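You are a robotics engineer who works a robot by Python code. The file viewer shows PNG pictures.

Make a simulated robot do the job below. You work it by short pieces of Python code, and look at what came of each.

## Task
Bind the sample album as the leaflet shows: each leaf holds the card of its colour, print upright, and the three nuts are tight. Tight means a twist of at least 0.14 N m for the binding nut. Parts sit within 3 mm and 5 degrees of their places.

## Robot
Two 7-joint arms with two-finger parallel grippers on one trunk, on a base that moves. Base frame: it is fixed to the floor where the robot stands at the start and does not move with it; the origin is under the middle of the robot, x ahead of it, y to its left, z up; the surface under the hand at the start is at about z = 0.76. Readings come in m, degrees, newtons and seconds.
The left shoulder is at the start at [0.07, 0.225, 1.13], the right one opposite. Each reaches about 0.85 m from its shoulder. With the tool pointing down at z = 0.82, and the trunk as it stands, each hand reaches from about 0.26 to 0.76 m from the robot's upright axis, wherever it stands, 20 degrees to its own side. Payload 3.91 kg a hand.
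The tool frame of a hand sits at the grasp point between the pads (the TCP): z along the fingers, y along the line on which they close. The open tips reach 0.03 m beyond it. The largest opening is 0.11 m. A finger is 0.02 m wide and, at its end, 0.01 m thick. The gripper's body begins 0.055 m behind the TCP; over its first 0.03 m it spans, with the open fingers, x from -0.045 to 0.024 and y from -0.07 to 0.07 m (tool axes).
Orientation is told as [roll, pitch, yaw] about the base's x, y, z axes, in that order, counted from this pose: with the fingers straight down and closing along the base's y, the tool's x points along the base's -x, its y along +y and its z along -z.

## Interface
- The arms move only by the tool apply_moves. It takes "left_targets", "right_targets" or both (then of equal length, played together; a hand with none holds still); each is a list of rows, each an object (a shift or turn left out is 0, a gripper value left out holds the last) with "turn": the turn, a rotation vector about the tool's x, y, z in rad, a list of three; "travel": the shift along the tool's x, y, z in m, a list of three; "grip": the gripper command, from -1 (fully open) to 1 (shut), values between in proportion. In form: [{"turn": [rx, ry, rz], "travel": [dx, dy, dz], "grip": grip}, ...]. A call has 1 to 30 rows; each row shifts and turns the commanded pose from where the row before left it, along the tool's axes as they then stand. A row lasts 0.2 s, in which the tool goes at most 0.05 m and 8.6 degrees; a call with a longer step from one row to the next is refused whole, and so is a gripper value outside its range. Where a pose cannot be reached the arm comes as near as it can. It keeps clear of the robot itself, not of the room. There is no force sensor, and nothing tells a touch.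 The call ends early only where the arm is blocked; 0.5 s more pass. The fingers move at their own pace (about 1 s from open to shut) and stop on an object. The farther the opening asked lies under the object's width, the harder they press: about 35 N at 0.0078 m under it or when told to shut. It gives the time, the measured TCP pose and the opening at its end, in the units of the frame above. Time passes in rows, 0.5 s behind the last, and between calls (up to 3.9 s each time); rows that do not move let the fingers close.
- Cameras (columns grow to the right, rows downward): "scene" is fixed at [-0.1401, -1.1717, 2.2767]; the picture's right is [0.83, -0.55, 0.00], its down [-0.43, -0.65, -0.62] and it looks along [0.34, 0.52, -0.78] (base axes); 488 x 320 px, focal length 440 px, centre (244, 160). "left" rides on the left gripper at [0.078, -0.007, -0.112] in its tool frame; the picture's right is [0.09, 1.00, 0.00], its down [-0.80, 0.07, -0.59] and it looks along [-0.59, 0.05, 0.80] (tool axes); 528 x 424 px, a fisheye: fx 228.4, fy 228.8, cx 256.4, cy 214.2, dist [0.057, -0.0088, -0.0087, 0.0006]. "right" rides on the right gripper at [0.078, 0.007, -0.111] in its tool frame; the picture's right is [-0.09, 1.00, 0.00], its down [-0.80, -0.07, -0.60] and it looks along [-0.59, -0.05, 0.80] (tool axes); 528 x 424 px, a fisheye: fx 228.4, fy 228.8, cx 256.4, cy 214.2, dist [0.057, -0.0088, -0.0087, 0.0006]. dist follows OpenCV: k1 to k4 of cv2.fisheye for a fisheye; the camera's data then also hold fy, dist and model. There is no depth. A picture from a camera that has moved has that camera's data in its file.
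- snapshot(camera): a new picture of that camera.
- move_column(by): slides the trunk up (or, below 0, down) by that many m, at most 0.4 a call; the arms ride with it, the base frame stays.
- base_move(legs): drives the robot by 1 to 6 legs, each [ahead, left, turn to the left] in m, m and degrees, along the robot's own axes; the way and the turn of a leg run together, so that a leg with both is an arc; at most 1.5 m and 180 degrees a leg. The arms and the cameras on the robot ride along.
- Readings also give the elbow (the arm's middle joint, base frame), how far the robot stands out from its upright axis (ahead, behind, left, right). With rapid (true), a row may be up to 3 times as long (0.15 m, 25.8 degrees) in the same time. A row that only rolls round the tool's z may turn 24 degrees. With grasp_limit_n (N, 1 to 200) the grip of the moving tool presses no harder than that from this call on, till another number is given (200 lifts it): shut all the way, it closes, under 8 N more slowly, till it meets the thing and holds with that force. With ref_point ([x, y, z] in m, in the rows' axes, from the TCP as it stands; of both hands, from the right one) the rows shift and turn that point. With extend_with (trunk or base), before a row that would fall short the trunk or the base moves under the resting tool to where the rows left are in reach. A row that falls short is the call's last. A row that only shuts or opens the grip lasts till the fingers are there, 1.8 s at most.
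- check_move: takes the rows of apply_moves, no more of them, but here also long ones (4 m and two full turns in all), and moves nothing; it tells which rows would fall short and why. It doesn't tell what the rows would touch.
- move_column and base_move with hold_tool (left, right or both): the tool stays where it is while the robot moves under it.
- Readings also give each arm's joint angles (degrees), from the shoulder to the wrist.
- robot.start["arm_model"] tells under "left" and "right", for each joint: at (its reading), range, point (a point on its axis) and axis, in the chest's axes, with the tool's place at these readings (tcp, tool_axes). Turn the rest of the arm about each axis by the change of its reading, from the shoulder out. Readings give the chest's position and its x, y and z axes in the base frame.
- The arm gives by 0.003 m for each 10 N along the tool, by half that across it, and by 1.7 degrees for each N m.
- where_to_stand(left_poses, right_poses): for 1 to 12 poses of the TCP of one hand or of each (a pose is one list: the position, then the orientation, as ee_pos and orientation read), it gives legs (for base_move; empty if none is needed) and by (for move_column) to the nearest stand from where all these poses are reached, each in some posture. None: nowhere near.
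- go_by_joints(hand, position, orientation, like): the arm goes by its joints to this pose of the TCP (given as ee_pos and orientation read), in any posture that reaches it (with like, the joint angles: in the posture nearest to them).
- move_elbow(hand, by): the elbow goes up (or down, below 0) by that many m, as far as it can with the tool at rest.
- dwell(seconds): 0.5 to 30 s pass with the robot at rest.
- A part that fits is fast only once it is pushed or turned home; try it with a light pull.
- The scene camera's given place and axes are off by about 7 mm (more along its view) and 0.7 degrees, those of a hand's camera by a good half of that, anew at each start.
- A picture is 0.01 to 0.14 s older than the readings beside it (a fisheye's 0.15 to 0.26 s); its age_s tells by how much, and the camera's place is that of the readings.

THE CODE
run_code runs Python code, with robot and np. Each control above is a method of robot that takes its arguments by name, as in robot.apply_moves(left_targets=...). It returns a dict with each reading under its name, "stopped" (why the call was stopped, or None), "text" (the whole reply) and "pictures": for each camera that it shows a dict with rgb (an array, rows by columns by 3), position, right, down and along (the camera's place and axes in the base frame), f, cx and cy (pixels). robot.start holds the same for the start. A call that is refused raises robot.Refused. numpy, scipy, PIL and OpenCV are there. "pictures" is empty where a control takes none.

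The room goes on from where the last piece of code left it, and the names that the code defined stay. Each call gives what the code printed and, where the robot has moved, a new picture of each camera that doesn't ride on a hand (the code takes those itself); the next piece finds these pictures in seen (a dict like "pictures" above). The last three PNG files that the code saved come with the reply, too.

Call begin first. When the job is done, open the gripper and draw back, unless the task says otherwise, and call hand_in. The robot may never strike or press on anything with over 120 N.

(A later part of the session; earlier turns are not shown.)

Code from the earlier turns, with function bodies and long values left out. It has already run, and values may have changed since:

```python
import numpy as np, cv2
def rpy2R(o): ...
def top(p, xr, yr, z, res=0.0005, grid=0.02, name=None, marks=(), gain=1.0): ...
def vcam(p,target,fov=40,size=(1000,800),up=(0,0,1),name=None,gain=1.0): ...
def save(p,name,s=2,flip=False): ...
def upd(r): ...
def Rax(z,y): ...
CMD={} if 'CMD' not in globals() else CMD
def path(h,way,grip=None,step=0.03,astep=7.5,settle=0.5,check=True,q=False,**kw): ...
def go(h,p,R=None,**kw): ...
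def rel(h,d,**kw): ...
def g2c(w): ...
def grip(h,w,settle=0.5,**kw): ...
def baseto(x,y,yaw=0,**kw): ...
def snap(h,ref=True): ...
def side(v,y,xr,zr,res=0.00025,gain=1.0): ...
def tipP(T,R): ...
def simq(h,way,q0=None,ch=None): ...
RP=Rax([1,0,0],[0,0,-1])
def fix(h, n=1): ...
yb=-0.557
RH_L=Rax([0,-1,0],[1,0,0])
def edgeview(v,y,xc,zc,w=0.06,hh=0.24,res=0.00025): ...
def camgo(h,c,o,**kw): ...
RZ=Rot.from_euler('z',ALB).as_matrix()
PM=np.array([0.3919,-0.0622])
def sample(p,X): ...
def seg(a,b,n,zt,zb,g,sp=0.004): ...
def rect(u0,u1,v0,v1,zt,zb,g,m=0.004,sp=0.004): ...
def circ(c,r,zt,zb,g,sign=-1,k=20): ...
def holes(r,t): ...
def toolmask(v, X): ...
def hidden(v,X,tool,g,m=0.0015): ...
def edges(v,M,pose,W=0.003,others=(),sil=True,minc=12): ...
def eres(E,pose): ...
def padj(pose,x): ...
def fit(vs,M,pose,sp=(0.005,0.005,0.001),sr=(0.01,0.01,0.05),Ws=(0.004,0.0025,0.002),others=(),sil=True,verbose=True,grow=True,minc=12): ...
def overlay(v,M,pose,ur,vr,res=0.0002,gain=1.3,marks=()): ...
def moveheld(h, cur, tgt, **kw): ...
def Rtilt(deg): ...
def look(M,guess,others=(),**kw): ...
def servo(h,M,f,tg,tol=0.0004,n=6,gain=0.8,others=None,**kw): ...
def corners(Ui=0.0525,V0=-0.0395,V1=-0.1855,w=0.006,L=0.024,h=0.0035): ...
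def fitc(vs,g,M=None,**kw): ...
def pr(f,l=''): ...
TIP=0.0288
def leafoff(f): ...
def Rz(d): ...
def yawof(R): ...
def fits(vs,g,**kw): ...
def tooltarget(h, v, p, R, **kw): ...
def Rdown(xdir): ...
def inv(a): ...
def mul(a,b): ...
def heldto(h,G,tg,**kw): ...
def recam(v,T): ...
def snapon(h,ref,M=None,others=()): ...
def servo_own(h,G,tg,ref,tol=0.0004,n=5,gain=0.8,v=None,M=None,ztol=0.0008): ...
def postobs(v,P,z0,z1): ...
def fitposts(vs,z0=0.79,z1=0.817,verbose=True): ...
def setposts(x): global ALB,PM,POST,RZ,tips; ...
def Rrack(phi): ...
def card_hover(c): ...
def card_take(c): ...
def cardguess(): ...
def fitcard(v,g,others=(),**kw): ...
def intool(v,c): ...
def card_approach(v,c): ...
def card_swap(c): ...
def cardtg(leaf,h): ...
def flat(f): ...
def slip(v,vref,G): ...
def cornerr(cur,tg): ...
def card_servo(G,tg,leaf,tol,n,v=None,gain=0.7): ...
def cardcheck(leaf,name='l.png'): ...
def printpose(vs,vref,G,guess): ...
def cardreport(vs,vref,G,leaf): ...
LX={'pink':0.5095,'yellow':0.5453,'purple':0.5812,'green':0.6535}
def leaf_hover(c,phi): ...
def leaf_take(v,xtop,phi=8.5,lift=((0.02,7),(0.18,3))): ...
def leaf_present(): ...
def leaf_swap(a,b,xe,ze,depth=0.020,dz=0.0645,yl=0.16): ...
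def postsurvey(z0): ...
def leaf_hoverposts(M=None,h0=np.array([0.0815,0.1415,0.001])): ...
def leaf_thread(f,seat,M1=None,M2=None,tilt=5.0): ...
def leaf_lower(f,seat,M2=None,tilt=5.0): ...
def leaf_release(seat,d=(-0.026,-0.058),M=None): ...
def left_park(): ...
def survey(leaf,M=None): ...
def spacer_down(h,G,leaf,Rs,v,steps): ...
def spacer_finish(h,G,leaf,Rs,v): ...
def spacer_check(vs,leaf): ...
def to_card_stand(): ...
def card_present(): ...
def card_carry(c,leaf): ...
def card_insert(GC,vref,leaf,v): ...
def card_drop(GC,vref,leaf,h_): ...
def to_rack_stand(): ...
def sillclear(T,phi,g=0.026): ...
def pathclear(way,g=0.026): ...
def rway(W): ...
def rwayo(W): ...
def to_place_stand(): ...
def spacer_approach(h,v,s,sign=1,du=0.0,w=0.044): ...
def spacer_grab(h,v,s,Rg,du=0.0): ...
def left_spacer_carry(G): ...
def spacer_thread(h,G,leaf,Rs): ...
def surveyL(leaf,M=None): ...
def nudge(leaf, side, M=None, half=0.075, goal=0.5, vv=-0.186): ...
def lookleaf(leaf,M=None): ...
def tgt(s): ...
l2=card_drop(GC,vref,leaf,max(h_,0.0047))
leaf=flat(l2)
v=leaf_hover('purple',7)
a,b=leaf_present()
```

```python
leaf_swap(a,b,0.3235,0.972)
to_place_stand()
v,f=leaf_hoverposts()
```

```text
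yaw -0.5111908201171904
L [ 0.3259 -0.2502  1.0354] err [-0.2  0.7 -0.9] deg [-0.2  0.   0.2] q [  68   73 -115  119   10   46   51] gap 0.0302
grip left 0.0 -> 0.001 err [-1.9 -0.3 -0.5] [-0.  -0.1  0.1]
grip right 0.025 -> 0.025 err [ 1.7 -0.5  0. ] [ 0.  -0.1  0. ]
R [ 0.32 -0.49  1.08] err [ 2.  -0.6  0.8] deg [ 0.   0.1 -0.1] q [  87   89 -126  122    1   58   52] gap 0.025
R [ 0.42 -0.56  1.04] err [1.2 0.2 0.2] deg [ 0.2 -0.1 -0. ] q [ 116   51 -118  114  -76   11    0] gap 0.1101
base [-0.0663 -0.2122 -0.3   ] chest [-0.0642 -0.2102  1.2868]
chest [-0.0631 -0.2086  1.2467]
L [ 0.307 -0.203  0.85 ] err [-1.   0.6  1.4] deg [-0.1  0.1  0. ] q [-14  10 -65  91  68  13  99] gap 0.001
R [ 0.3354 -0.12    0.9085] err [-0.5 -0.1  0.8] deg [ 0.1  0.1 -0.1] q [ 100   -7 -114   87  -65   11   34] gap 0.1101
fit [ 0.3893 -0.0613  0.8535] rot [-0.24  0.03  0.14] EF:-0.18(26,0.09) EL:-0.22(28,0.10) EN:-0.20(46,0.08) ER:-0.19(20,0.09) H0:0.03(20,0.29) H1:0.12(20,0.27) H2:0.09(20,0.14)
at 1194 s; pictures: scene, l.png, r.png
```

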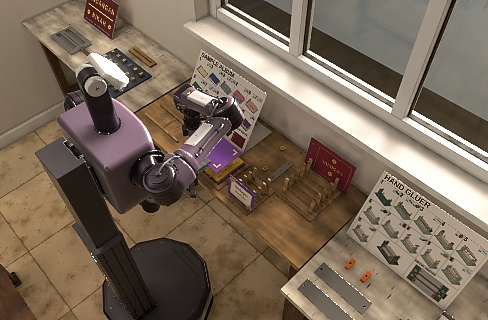

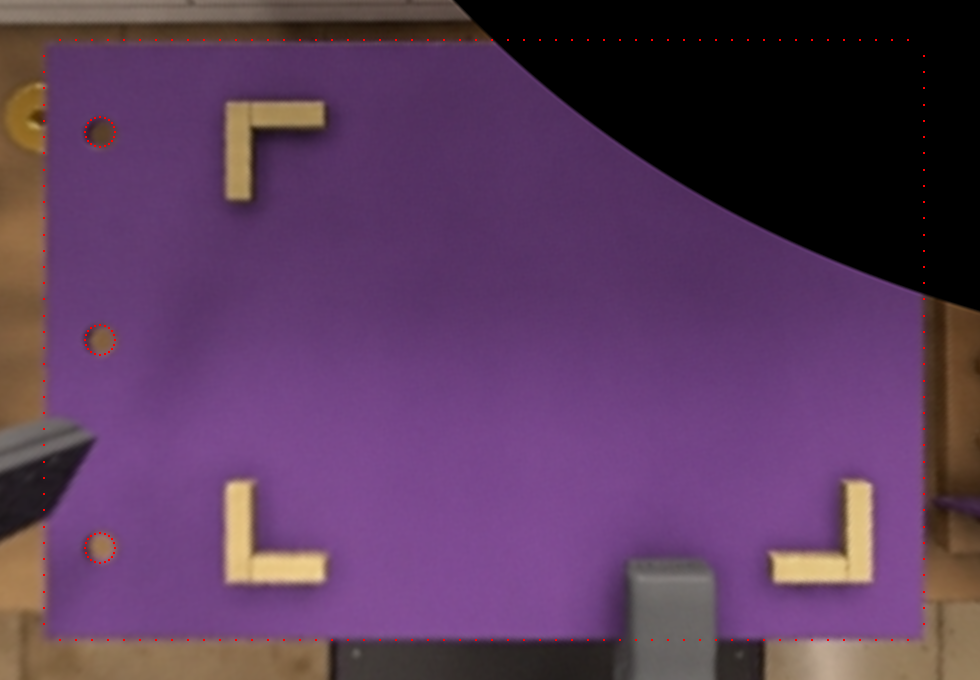

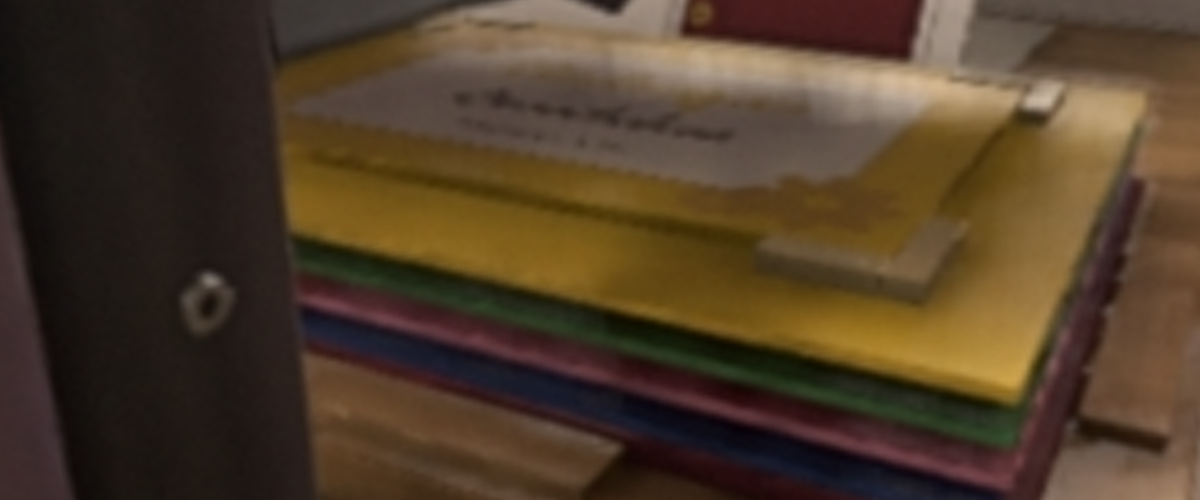

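```python
seat=0.8008
v,f=leaf_thread(f,seat)
```

```text
L [ 0.3098 -0.2036  0.8382] err [-1.   0.4  0.6] deg [-0.2  0.5  0.1] q [-14   7 -64  87  67  14 105] gap 0.001
fit [ 0.3907 -0.0624  0.8277] rot [-5.01  0.21  0.79] C:-0.01(104,0.11) EF:-0.07(25,0.24) EL:-0.13(36,0.07) EN:-0.09(47,0.11) ER:-0.10(10,0.09) H0:0.01(20,0.55) H1:0.11(20,0.36) H2:0.11(20,0.31)
 n 23 off [ 1.27 -0.42  0.45] [-0.03 -0.2  -0.34] err [-0.8  0.1 -0.2]
 n 23 off [ 0.14 -0.09 -0.49] [-0.12 -0.23  0.22] err [-0.5 -1.  -0.7]
 n 23 off [-0.95  0.7   0.81] [0.14 0.33 0.16] err [-0.6  0.5  0.2]
 n 23 off [ 0.23 -0.1   0.05] [ 0.08 -0.02 -0.14] err [-1.9 -0.4 -0.6]
 n 23 off [ 1.12 -0.54  0.2 ] [ 0.15  0.02 -0.11] err [ 0.3 -0.7  0.7]
 n 23 off [ 0.18 -0.79 -0.21] [ 0.16 -0.1  -0.16] err [-0.  -0.6  1.4]
at 1204 s; pictures: scene, l.png
```

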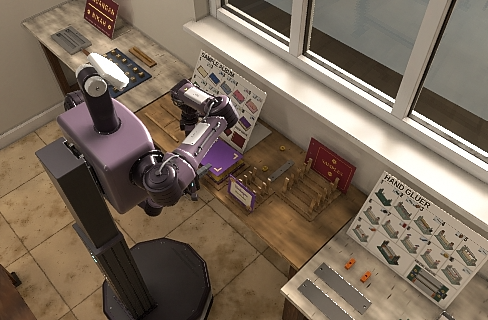

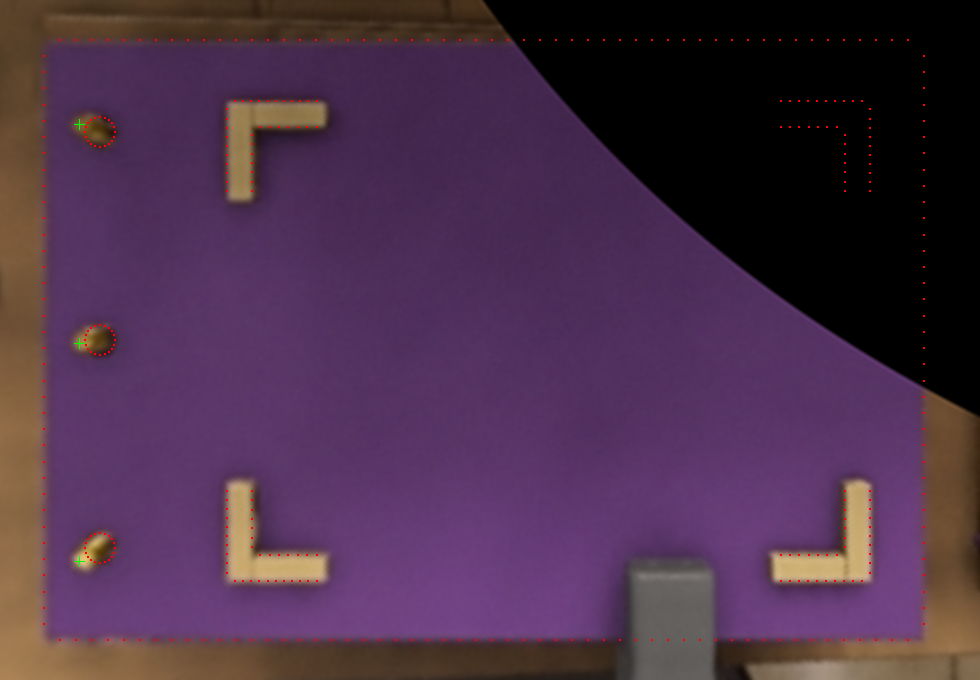

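```python
a,f=leaf_lower(f,seat)
vs,f=leaf_release(seat)
```

```text
n 23 off [ 0.7   0.07 -0.31] [-0.25  0.07  0.04] err [ 0.8 -0.3  0. ]
tcp [ 0.3097 -0.2038  0.815 ]
grip left 0.008 -> 0.008 err [-0.4 -0.9 -0.8] [-0.3  0.2 -0.1]
L [ 0.2829 -0.2603  0.8144] err [-0.9  0.2 -0.8] deg [-0.3  0.2 -0.1] q [-15  -4 -65  73  70  22 108] gap 0.008
L [ 0.2429 -0.2603  0.8144] err [ 0.7 -1.3  1.6] deg [-0.3  0.1 -0.1] q [-21  -4 -64  75  70  27 107] gap 0.008
  holes [-0.2 -1.3] centre [ 0.1 -1.2] free [ 0.5 -1.1] z 0.8112 rot [ 2.67 -0.02  0.18]
at 1216 s; pictures: scene, r.png, l.png
```

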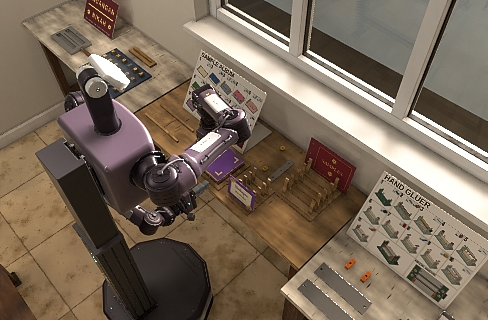

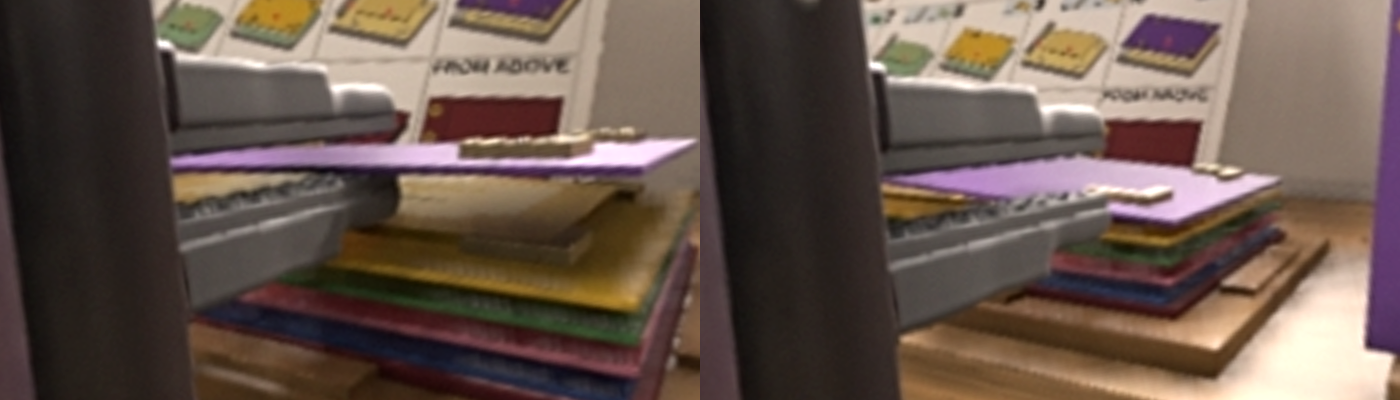

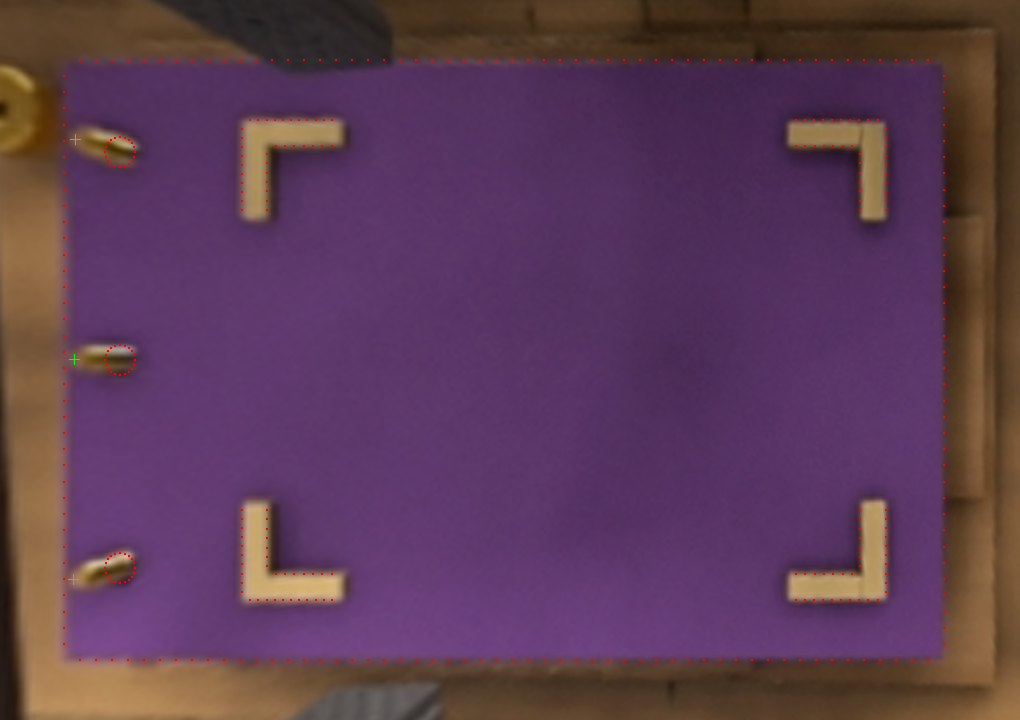

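```python
f_h=f
go('right',[0.38,-0.20,0.96],[0,0,95],q=True)
go('left',[0.243,-0.03,0.812],RZ@RP)
a=snap('left'); save(a,'l.png',2,True)
vcam(a,[0.32,-0.14,0.79],75,(1400,500),name='r.png',gain=1.3)
```

```text
L [ 0.243 -0.03   0.812] err [-2.1  0.7 -0.1] deg [-0.1 -0.   0.2] q [-28  32 -55  98  69  21 118] gap 0.008
at 1220 s; pictures: scene, l.png, r.png
```

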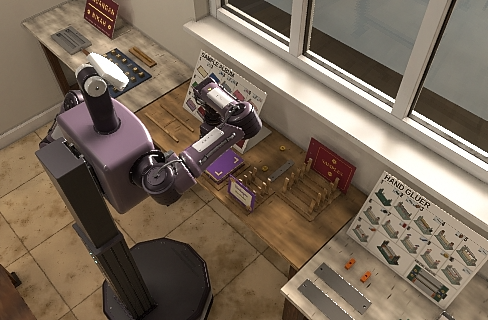

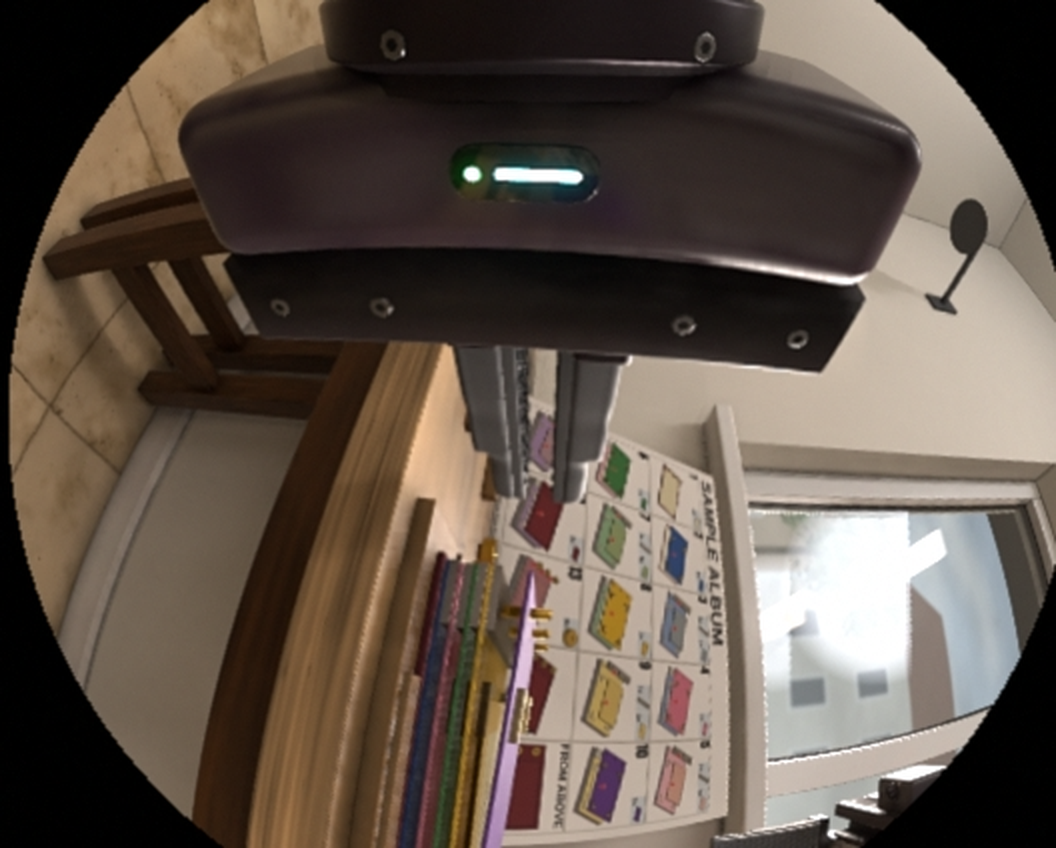

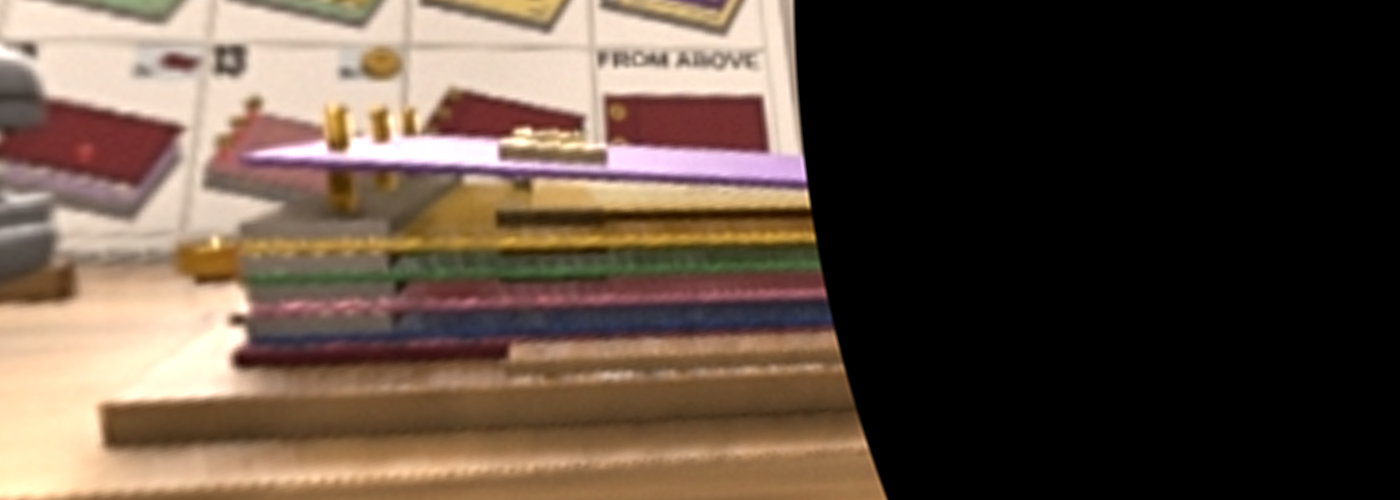

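```python
R=RZ@rpy2R([0,0,90])
pc=np.r_[PM,0]+RZ@np.array([0,-0.022,0])
go('right',pc+[0,0,0.88],R,grip=1); upd(robot.dwell(seconds=0.6))
go('right',pc+[0,0,0.8125+TIP],R,step=0.01)
ims=[]
a=snap('left'); ims.append(vcam(a,[0.36,-0.085,0.80],40,(700,330),gain=1.3)['rgb'])
for z in (0.8085,0.8055,0.8025):
    go('right',pc+[0,0,z+TIP],R,step=0.0015)
    a=snap('left'); ims.append(vcam(a,[0.36,-0.085,0.80],40,(700,330),gain=1.3)['rgb'])
from PIL import Image
Image.fromarray(np.vstack([np.hstack([np.array(i) for i in ims[:2]]),np.hstack([np.array(i) for i in ims[2:]])]).astype('uint8')).save('r.png')
```

```text
R [ 0.3913 -0.0835  0.88  ] err [ 1.2 -1.2  1.3] deg [ 0.  -0.1 -0.1] q [  92  -16 -116   63  -67   14   81] gap 0.0001
R [ 0.3913 -0.0835  0.8413] err [-2.2 -0.6  0.9] deg [ 0.  -0.1 -0.1] q [  88  -18 -120   58  -63   13   80] gap 0.0001
R [ 0.3913 -0.0835  0.8373] err [-2.1 -1.6 -0.1] deg [ 0.  -0.1 -0.1] q [  87  -18 -120   58  -63   12   80] gap 0.0001
R [ 0.3913 -0.0835  0.8343] err [0.7 0.  1.9] deg [ 0.  -0.1 -0.1] q [  87  -19 -121   57  -63   13   79] gap 0.0001
R [ 0.3913 -0.0835  0.8313] err [-0.4 -1.6  0.7] deg [ 0.  -0.1 -0.1] q [  86  -19 -121   57  -62   12   79] gap 0.0001
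at 1228 s; pictures: scene, r.png
```

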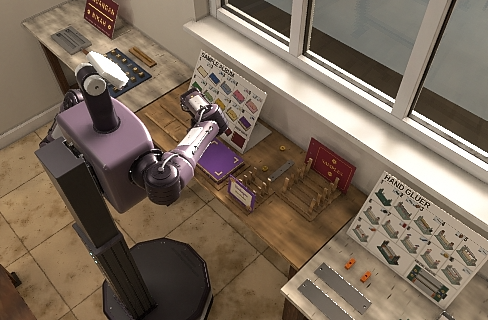

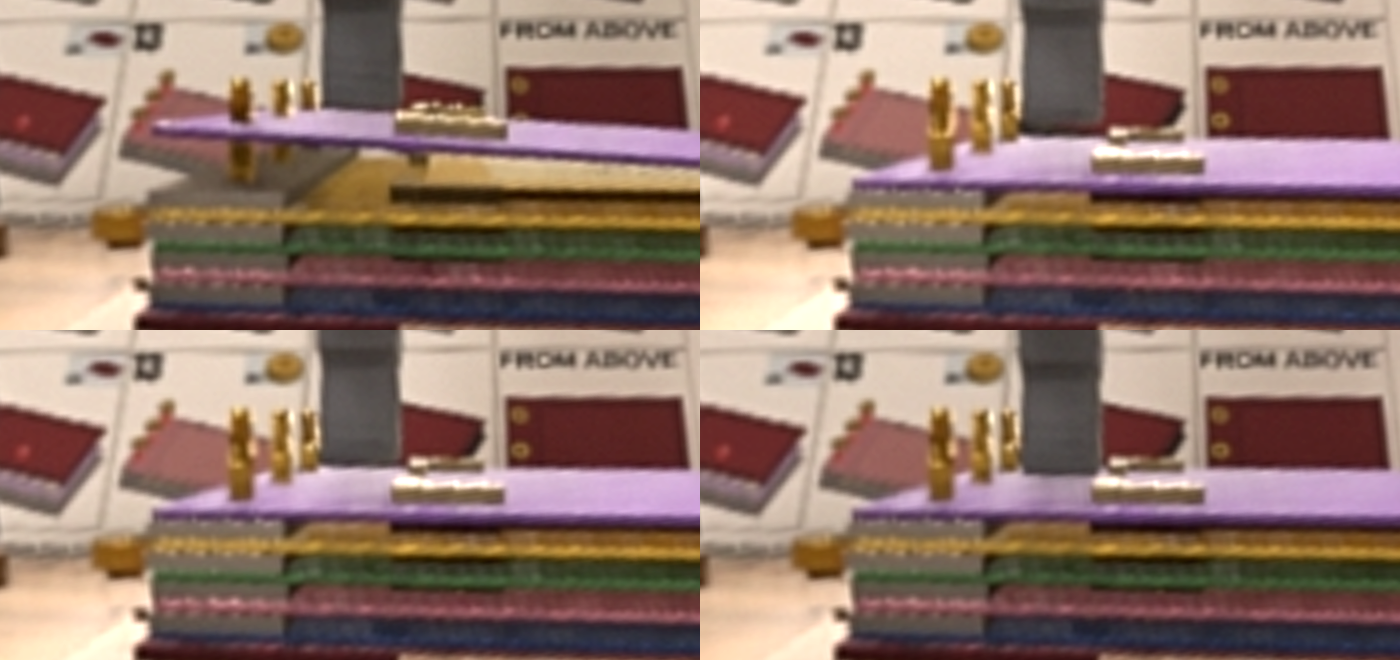

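```python
rel('right',[0,0,0.06],step=0.015); grip('right',0.11)
leaf=survey((np.r_[PM,0.8008],RZ))
path('right',[([0.38,-0.25,0.95],[0,0,100]),([0.47,-0.39,0.97],[0,0,170])])
v=snap('right'); save(v,'l.png',2,True)
s=fits([v],(np.array([0.567,-0.395,0.765]),Rz(0)),Ws=(0.005,0.003,0.002,0.0015))
top(v,(0.44,0.74),(-0.52,-0.28),0.765,res=0.0004,name='t.png')
```

```text
R [ 0.3913 -0.0835  0.8913] err [-0.1 -0.1  2.1] deg [ 0.  -0.1 -0.1] q [  93  -16 -115   63  -68   14   81] gap 0.0001
grip right 0.11 -> 0.1101 err [-0.2 -0.5  1.6] [-0.1 -0.  -0.1]
11 33 7 posts [ 0.3912 -0.0621] yaw 0.57 res [ 0.19 -0.8  -0.09  0.11 -0.07  0.04  0.01 -0.09  0.3 ]
moved [ 0.171  -0.6205]
  holes [-0.2 -0.2] centre [ 0.1 -0.2] free [ 0.4 -0.2] z 0.8012 rot [-0.08  0.03  0.19]
R [ 0.47 -0.39  0.97] err [-3.4 -0.6  2.1] deg [ 0.   0.1 -0.2] q [ 114   28 -127   89  -65   21  -22] gap 0.1101
fit [ 0.5654 -0.397   0.7644] rot [ 0.   -0.06  0.61] EL:0.05(48,0.16) EN:-0.00(8,0.12) ER:0.03(46,0.13) H0:0.33(20,0.05) H1:0.28(20,0.08) H2:0.45(20,0.08)
at 1244 s; pictures: scene, l.png, t.png
```

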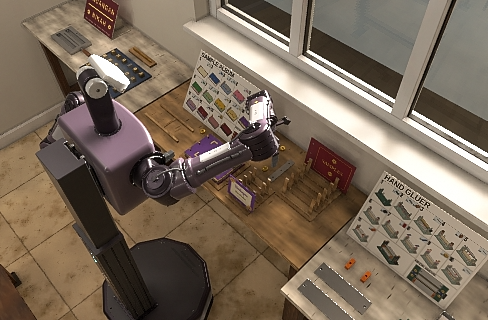

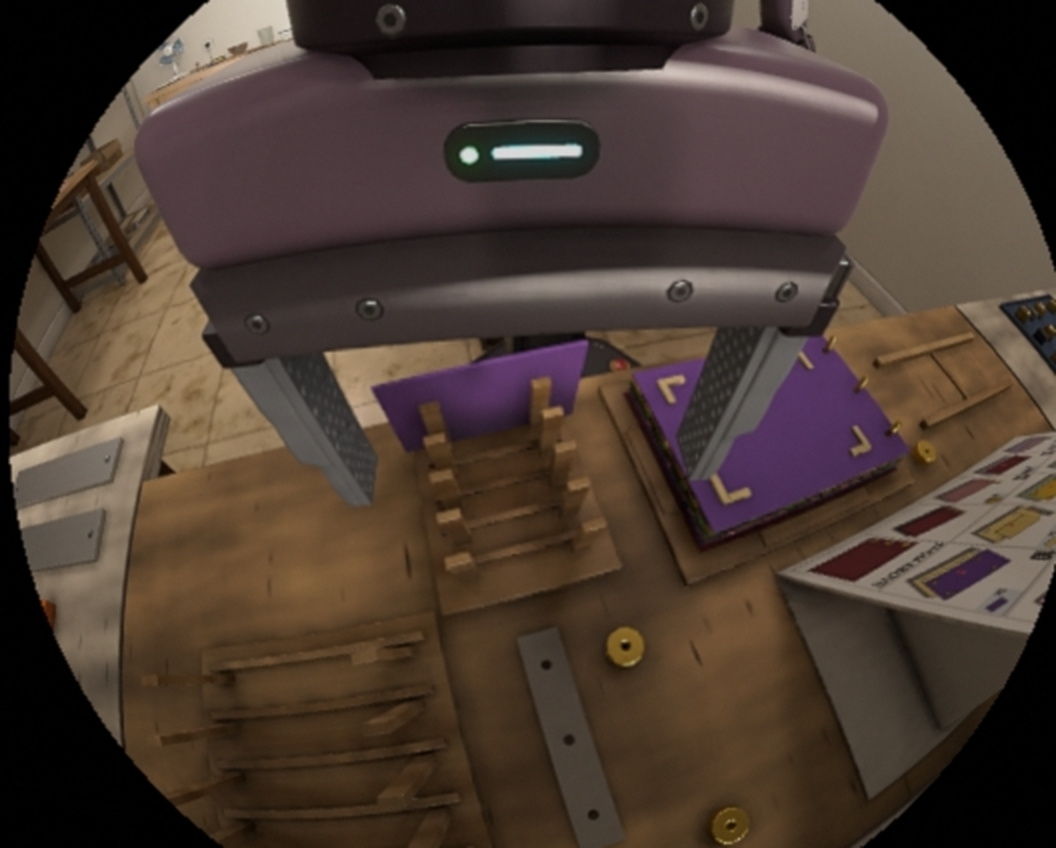

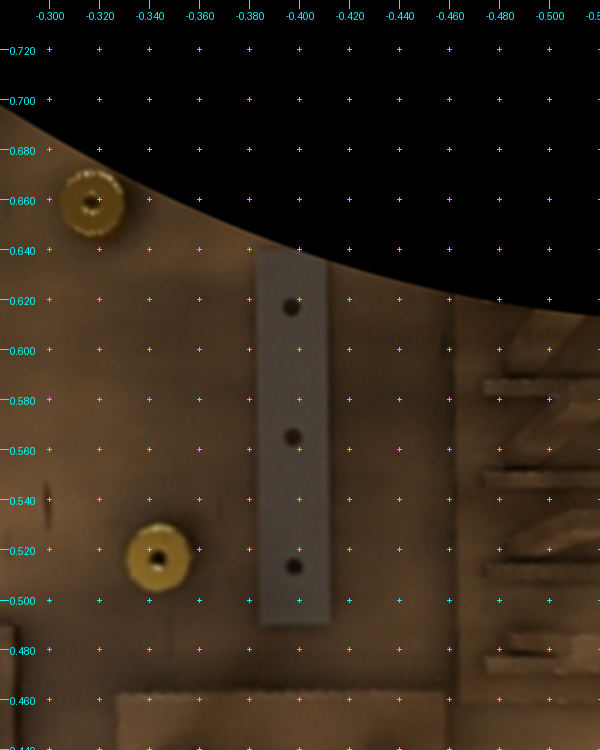

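```python
path('left',[([0.22,-0.06,0.88],RZ@RP),([0.24,-0.03,0.98],Rax([1,-1,0],[0.5,0.5,-0.7])),([0.24,0.03,1.03],RH_L)])
Rg=Rdown(s[1][:,0])
go('right',s[0]+[-0.015,0,TIP+0.07],Rg,grip=g2c(0.040))
v=snap('right'); s=fits([v],s)
v,s,Rg=spacer_approach('right',v,s,1,-0.012,0.040)
G=spacer_grab('right',v,s,Rg,-0.012)
```

```text
L [0.24 0.03 1.03] err [ 1.6  0.7 -1.5] deg [-0.1  0.1 -0.1] q [-21 107 -38 116  41  69  68] gap 0.008
R [ 0.5504 -0.397   0.8632] err [-0.8  0.8 -0.2] deg [-0.1  0.1 -0. ] q [  94   15 -127   54  -61   23  -46] gap 0.0403
fit [ 0.5654 -0.3954  0.7648] rot [ 0.01 -0.04  0.67] EF:0.03(8,0.09) EL:0.02(48,0.16) EN:-0.03(8,0.24) ER:0.02(48,0.15) H0:0.29(20,0.08) H1:0.26(20,0.03) H2:0.29(20,0.06)
R [ 0.5549 -0.3966  0.8134] err [-0.1 -0.3  0.5] deg [-0.2  0.1 -0.1] q [  87   11 -129   45  -57   24  -48] gap 0.0403
fit [ 0.5655 -0.3958  0.7653] rot [-0.01 -0.01  0.64] EF:-0.00(8,0.03) EL:0.04(44,0.12) EN:0.11(8,0.40) ER:0.03(48,0.11) H0:0.19(20,0.07) H1:0.25(20,0.06) H2:0.41(20,0.06)
spacer in tool [12.14 -1.57 49.06] moved [ 0.1 -0.4  0.4]
R [ 0.555  -0.3951  0.7972] err [-1.3 -0.9  0.2] deg [-0.3  0.2 -0.2] q [  84    9 -129   41  -56   24  -49] gap 0.0403
fit [ 0.5648 -0.3965  0.7651] rot [-0.   -0.07  0.67] EF:0.01(8,0.03) EL:0.04(47,0.10) ER:0.04(47,0.10) H0:0.24(20,0.07) H1:0.16(20,0.06) H2:0.32(20,0.09)
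spacer in tool [11.86 -0.06 32.96] moved [-0.7 -0.7 -0.2]
R [ 0.5548 -0.3951  0.7895] err [-1.5 -0.4  1. ] deg [-0.2  0.1 -0. ] q [  83    9 -129   40  -56   24  -50] gap 0.0403
grip right 0.0235 -> 0.0274 err [-1.2 -1.2 -0.3] [-0.1  0.1 -0. ]
R [ 0.5548 -0.3951  0.8195] err [-0.2 -1.4  0.8] deg [-0.1  0.1 -0. ] q [  85   11 -125   43  -60   22  -52] gap 0.0274
fit [ 0.5667 -0.3959  0.7949] rot [-0.14 -0.07  0.66] EF:0.16(8,0.07) EL:0.08(29,0.13) ER:0.10(29,0.08) H0:-0.03(20,0.11) H1:0.06(14,0.16) H2:0.22(20,0.05)
in tool [12.76 -0.38 25.37] [-0.29 -0.06  0.21]
at 1261 s; pictures: scene, l.png
```

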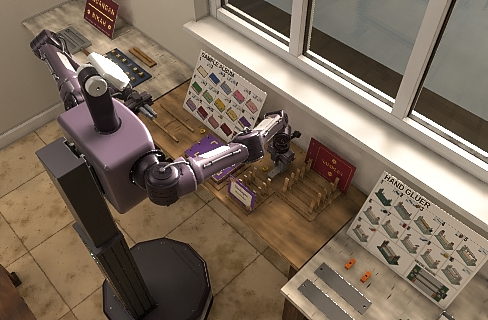

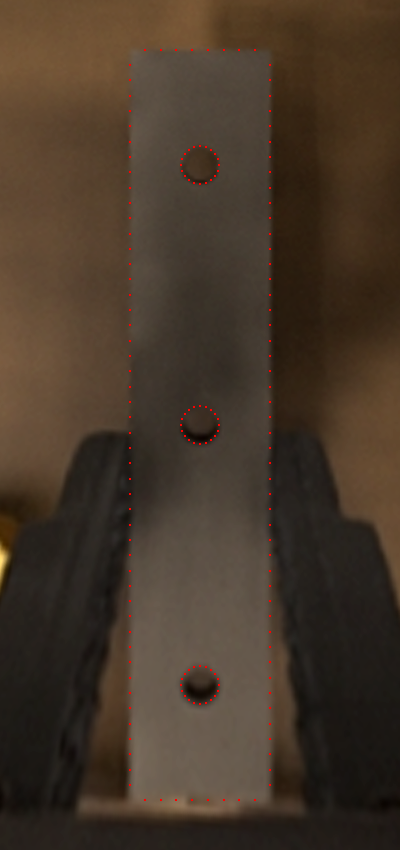

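```python
path('right',[([0.545,-0.39,0.89],None),([0.48,-0.34,0.93],None),([0.38,-0.26,0.93],None)])
baseto(-0.05,-0.08)
p,R=mul((np.r_[PM,0.88],RZ),inv(G)); go('right',p,R)
v,G=spacer_thread('right',G,leaf,RZ)
```

```text
R [ 0.38 -0.26  0.93] err [ 1.2 -1.2  0.2] deg [-0.1  0.1 -0. ] q [ 100   20 -112   99  -70    6  -12] gap 0.0274
base [-0.0554 -0.0756  0.1   ] chest [-0.0488 -0.0751  1.2453]
R [ 0.3785 -0.0628  0.9054] err [ 1.  -0.2 -0.4] deg [-0.1 -0.3 -0.1] q [  96    9 -110   94  -70    4   -6] gap 0.0274
R [ 0.3785 -0.0628  0.8614] err [ 0.3 -1.9  1.5] deg [-0.1 -0.  -0.1] q [  91    8 -114   90  -66    1   -9] gap 0.0274
fit [ 0.3912 -0.0648  0.8368] rot [-0.19  0.11  0.56] EF:0.06(8,0.03) EL:0.05(29,0.08) ER:0.08(29,0.07) H0:0.26(20,0.09) H1:0.20(15,0.09) H2:0.29(20,0.07)
[12.87 -0.37 25.01]
  off [-0.05 -0.45  0.47] [-0.18  0.09 -0.  ] dleaf [-0.1 -0.2 -0.1] err [ 0.  -2.   0.7]
0.8285 slip [ 0.   -0.08  0.86] [0.   0.36 0.05]
  off [0.   0.07 0.21] [ 0.13 -0.08 -0.02] dleaf [ 0.  -0.3  0.3] err [ 0.7 -1.2  0.6]
0.8245 slip [ 0.   -0.08  0.86] [0.   0.27 0.05]
  off [-0.19 -0.19 -0.44] [ 0.12 -0.14  0.01] dleaf [-0.2 -0.3  0.1] err [ 0.6 -1.7  0.3]
0.82 slip [ 0.   -0.08  0.86] [0.   0.24 0.04]
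  off [-0.1   0.91 -0.16] [ 0.08 -0.1   0.04] dleaf [ 0.1 -0.3 -0.3] err [ 0.5 -0.2  0.1]
0.814 slip [ 0.   -0.07  0.86] [0.   0.08 0.06]
R [ 0.3786 -0.0606  0.8384] err [ 0.5 -0.2  0.1] deg [ 0.  -0.4  0. ] q [  88    6 -115   87  -64   -1  -10] gap 0.0274
at 1277 s; pictures: scene, l.png
```

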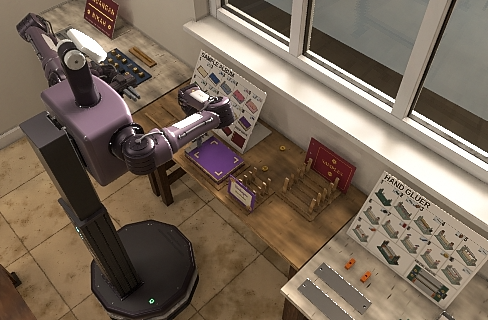

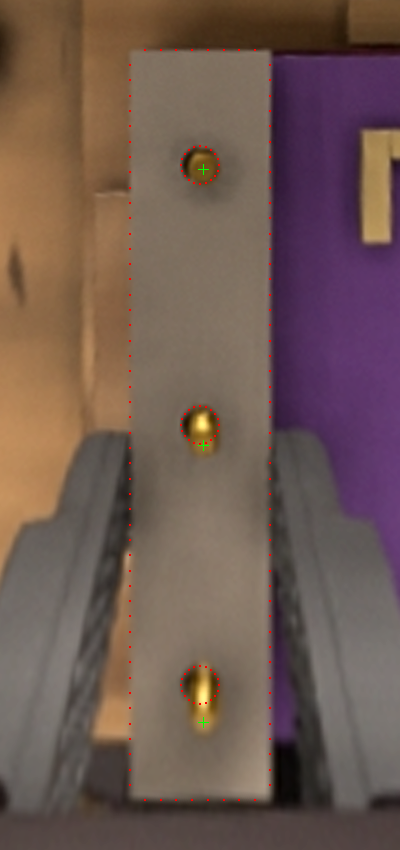

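```python
spacer_finish('right',G,leaf,RZ,v)
leaf=survey(leaf)
v=snap('right'); save(v,'r.png',2,True)
```

```text
off [0.13 0.91 6.07] [-0.33  0.08  0.03] dleaf [-0.1 -0.3  0. ] err [ 0.2 -0.5  4.9]
0.8064423265774269 slip [ 0.   -0.05  0.99] [0.   0.08 0.09]
HELD UP?
R [ 0.3787 -0.0612  0.831 ] err [ 0.2 -0.5  4.9] deg [-0.3 -0.1  0. ] q [  88    6 -115   86  -64   -1  -10] gap 0.0268
Traceback (most recent call last):
  File "code136", line 1, in <module>
    spacer_finish('right',G,leaf,RZ,v)
    ~~~~~~~~~~~~~^^^^^^^^^^^^^^^^^^^^^
  File "code84", line 6, in spacer_finish
    assert abs(mul(v['tool'],G)[0][2]-zf)<0.002
           ^^^^^^^^^^^^^^^^^^^^^^^^^^^^^^^^^^^^
AssertionError
at 1278 s; pictures: scene, l.png
```

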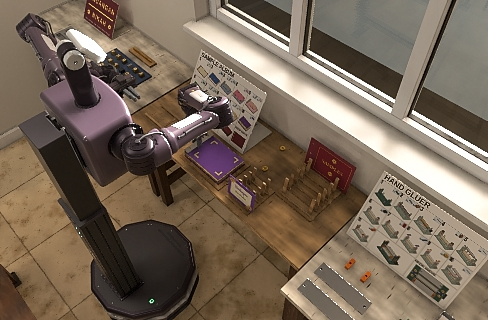

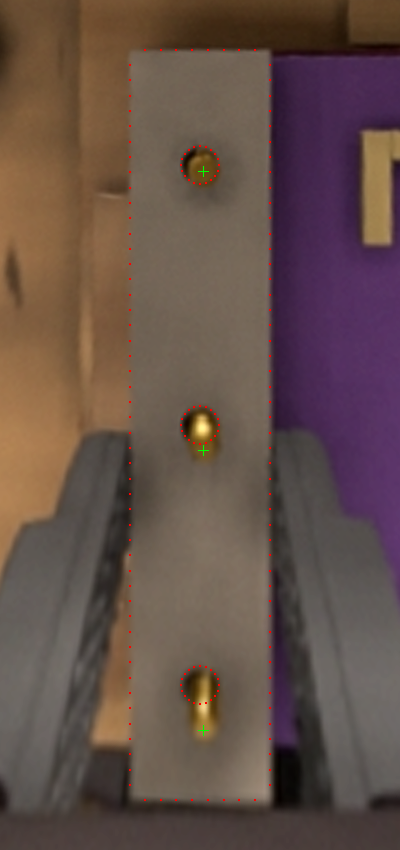

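```python
rel('right',[0,0,0.0075],step=0.003,check=False)
v=snapon('right',leaf); print((mul(v['tool'],G)[0]-np.r_[PM,0])*1000)
v=spacer_down('right',G,leaf,RZ,v,[(0.8140,0.0004,5),(0.8110,0.0006,1)])
```

```text
R [ 0.3787 -0.0612  0.8385] err [ 1.6 -0.7  1. ] deg [-0.3 -0.1  0. ] q [  88    6 -115   87  -65    0  -10] gap 0.0268
[  0.6775   0.5356 814.7754]
  off [ 0.24  0.   -1.09] [0.33 0.34 0.04] dleaf [-0.3 -0.5  0.1] err [ 1.4  0.6 -0.1]
  off [-0.08  0.27  0.59] [-0.07 -0.03  0.04] dleaf [ 0.2 -0.2 -0.2] err [0.6 0.3 0.7]
0.814 slip [ 0.   -0.04  1.07] [0.   0.22 0.07]
  off [-0.48 -0.44 -0.29] [-0.1  -0.02  0.01] dleaf [ 0.  -0.3 -0. ] err [-1.1 -0.1  0.7]
0.811 slip [ 0.   -0.05  0.86] [0.   0.03 0.1 ]
R [ 0.378  -0.0617  0.8351] err [-1.1 -0.1  0.7] deg [-0.2  0.1  0.1] q [  88    6 -116   87  -63   -1  -10] gap 0.0268
at 1283 s; pictures: scene, l.png
```

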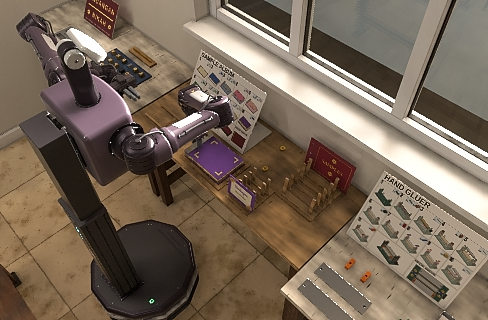

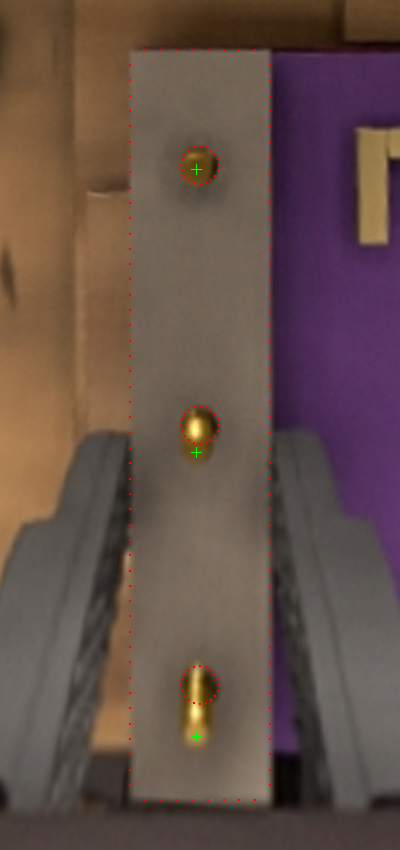

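```python
v=spacer_down('right',G,leaf,RZ,v,[(0.8085,0.0008,1)])
spacer_finish('right',G,leaf,RZ,v)
leaf=survey(leaf)
v=snap('right'); save(v,'r.png',2,True)
```

```text
off [-0.97  0.47 -0.6 ] [-0.07  0.02  0.04] dleaf [-0.3 -0.4 -0.3] err [-1.  -0.   0.3]
0.8085 slip [ 0.   -0.03  0.89] [0.   0.17 0.06]
R [ 0.3783 -0.0614  0.8329] err [-1.  -0.   0.3] deg [-0.3  0.1  0.1] q [  88    6 -116   87  -63   -1  -10] gap 0.0268
  off [0.04 0.03 0.81] [-0.06 -0.01  0.02] dleaf [-0.2 -0.4 -0. ] err [ 0.2 -0.6  1.2]
0.8064423265774269 slip [ 0.   -0.02  1.  ] [0.   0.15 0.08]
R [ 0.379  -0.0618  0.8314] err [ 0.2 -0.6  1.2] deg [-0.3  0.1  0.1] q [  88    6 -116   86  -63   -1  -10] gap 0.0268
grip right 0.038 -> 0.0382 err [-0.5 -0.3  1. ] [ 0.1 -0.2  0.1]
R [ 0.379  -0.0618  0.9014] err [ 1.  -0.9  0.4] deg [ 0.1 -0.1  0.1] q [  95    9 -111   93  -69    3   -7] gap 0.0382
grip right 0.11 -> 0.1101 err [ 1.2 -1.3  0.4] [-0.1  0.   0.1]
10 33 7 posts [ 0.3907 -0.062 ] yaw 0.54 res [ 0.85  0.73 -1.1   0.8   0.18 -0.04  0.27 -0.24 -0.66]
moved [-0.5485  0.1389]
  holes [ 0.3 -0.3] centre [ 0.7 -0.3] free [ 1.1 -0.3] z 0.8012 rot [-0.05  0.11  0.24]
at 1299 s; pictures: scene, l.png, r.png
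```

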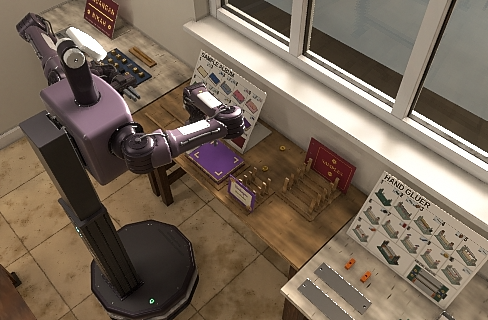

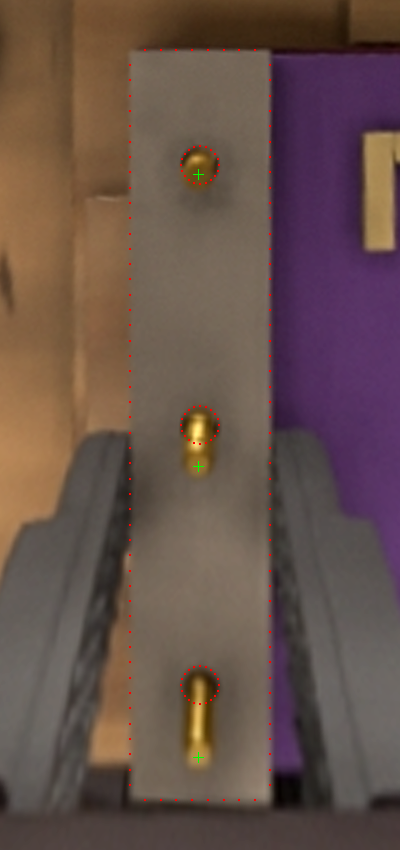

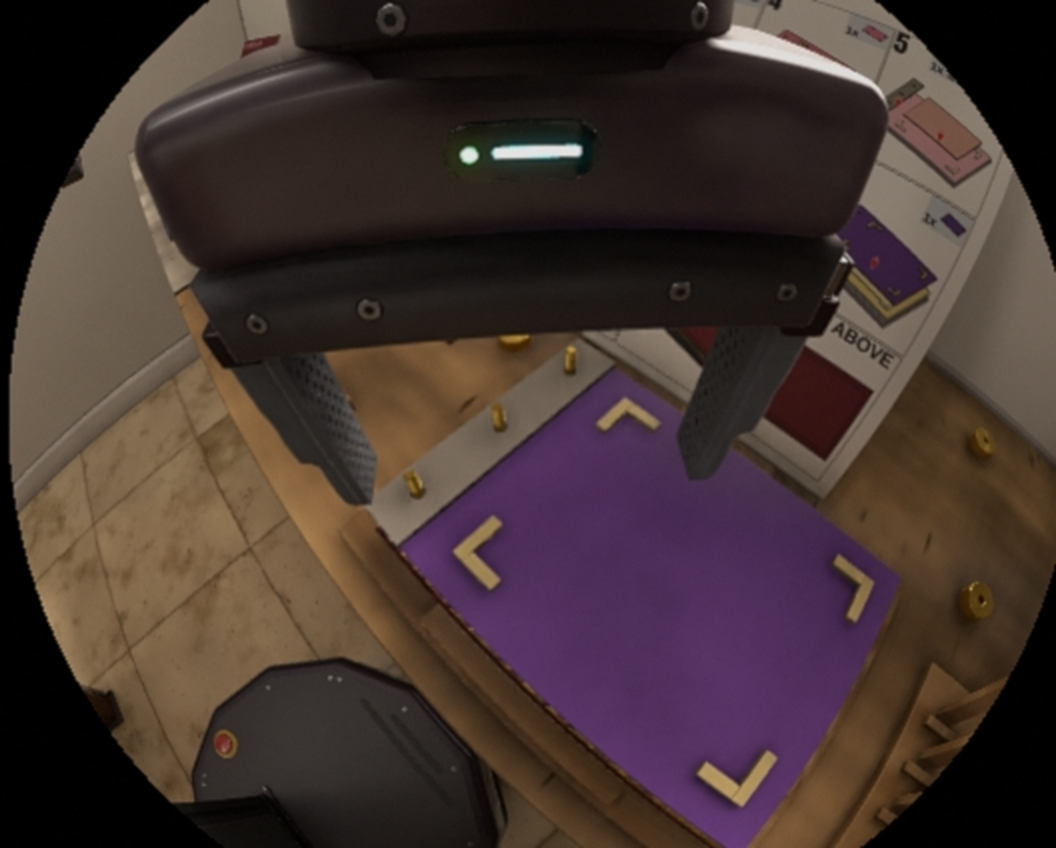

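```python
to_card_stand()
print(CMD['right'][0])
v=card_hover('purple')
```

```text
R [ 0.38 -0.27  0.97] err [0.6 0.5 0. ] deg [ 0.2 -0.  -0.1] q [ 112   45 -120  114  -71    8   67] gap 0.1101
chest [-0.0494 -0.075   1.3165]
base [-0.0455 -0.2741  0.4   ] chest [-0.0435 -0.2717  1.3174]
L [0.32 0.   1.08] err [-0.5 -0.1 -0.9] deg [ 0.2  0.1 -0. ] q [ 126   66 -124  129  -81   10  -21] gap 0.008
grip left 0.11 -> 0.1097 err [ 1.3 -0.4 -0.4] [-0.1  0.4 -0.1]
[ 0.3869 -0.4643  1.0392]
R [ 0.351  -0.4379  0.9114] err [-1.  -4.4 -1. ] deg [ 0.2 -0.1 -0. ] q [  94   35 -124  103  -62    5   65] gap 0.0158
[ 0.3438 -0.4418  0.8827] 0.0158
at 1317 s; pictures: scene, l.png, r.png
```

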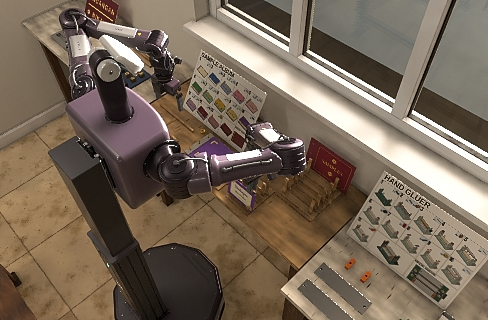

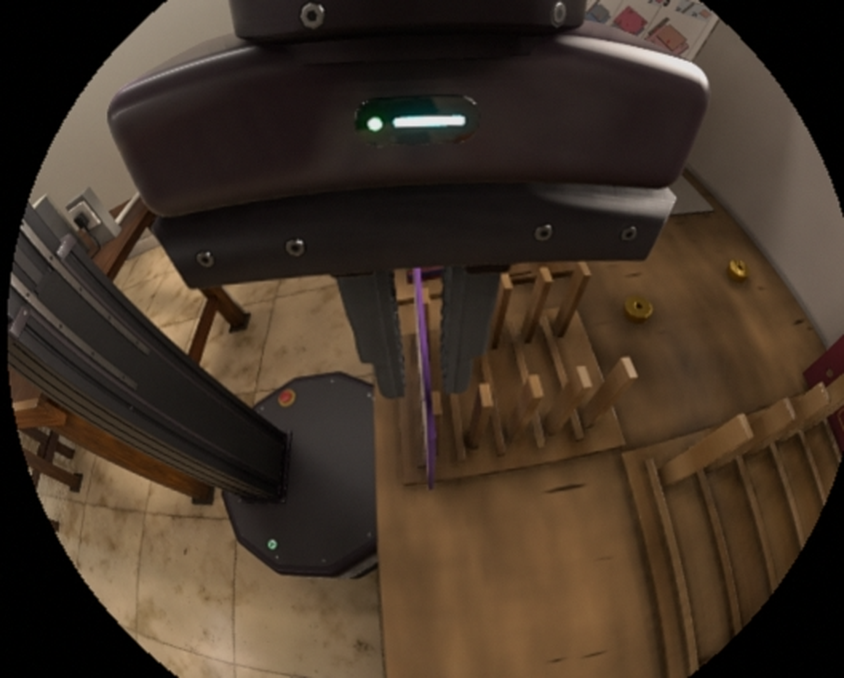

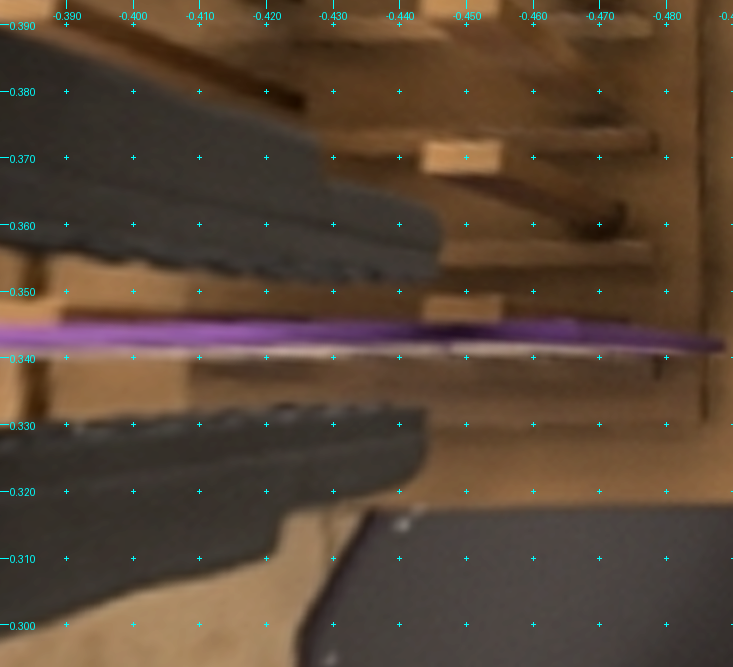

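```python
card_take('purple')
vfull,cf=card_present()
```

```text
R [ 0.3458 -0.438   0.8818] err [-0.5 -2.  -1.3] deg [ 0.2 -0.1 -0. ] q [  90   34 -125  100  -59    2   64] gap 0.0158
grip right 0.0 -> 0.0017 err [-0.4 -1.7 -0.5] [ 0.2  0.  -0. ]
R [ 0.3615 -0.4378  0.9982] err [ 2.  -3.4  0.4] deg [0.1 0.1 0.1] q [ 104   39 -119  109  -71   11   68] gap 0.0017
R [ 0.31 -0.31  0.96] err [-0.6 -2.7 -0.1] deg [ 0.1 -0.   0.1] q [  45   57 -110  105   29   33  137] gap 0.0017
L [ 0.3681 -0.2616  1.028 ] err [ 0.3 -1.4  1.8] deg [0.3 0.1 0.3] q [ 107   12 -114  104  -67   11  -15] gap 0.1097
fit [ 0.3712 -0.266   0.9615] rot [   0.05    0.41 -105.11] EF:0.01(34,0.12) EL:0.02(33,0.16) EN:0.00(46,0.12) ER:0.01(33,0.15)
  in tool [ 4.1   2.33 67.75] [-0.07 -0.15  0.21]
at 1331 s; pictures: scene, l.png
```

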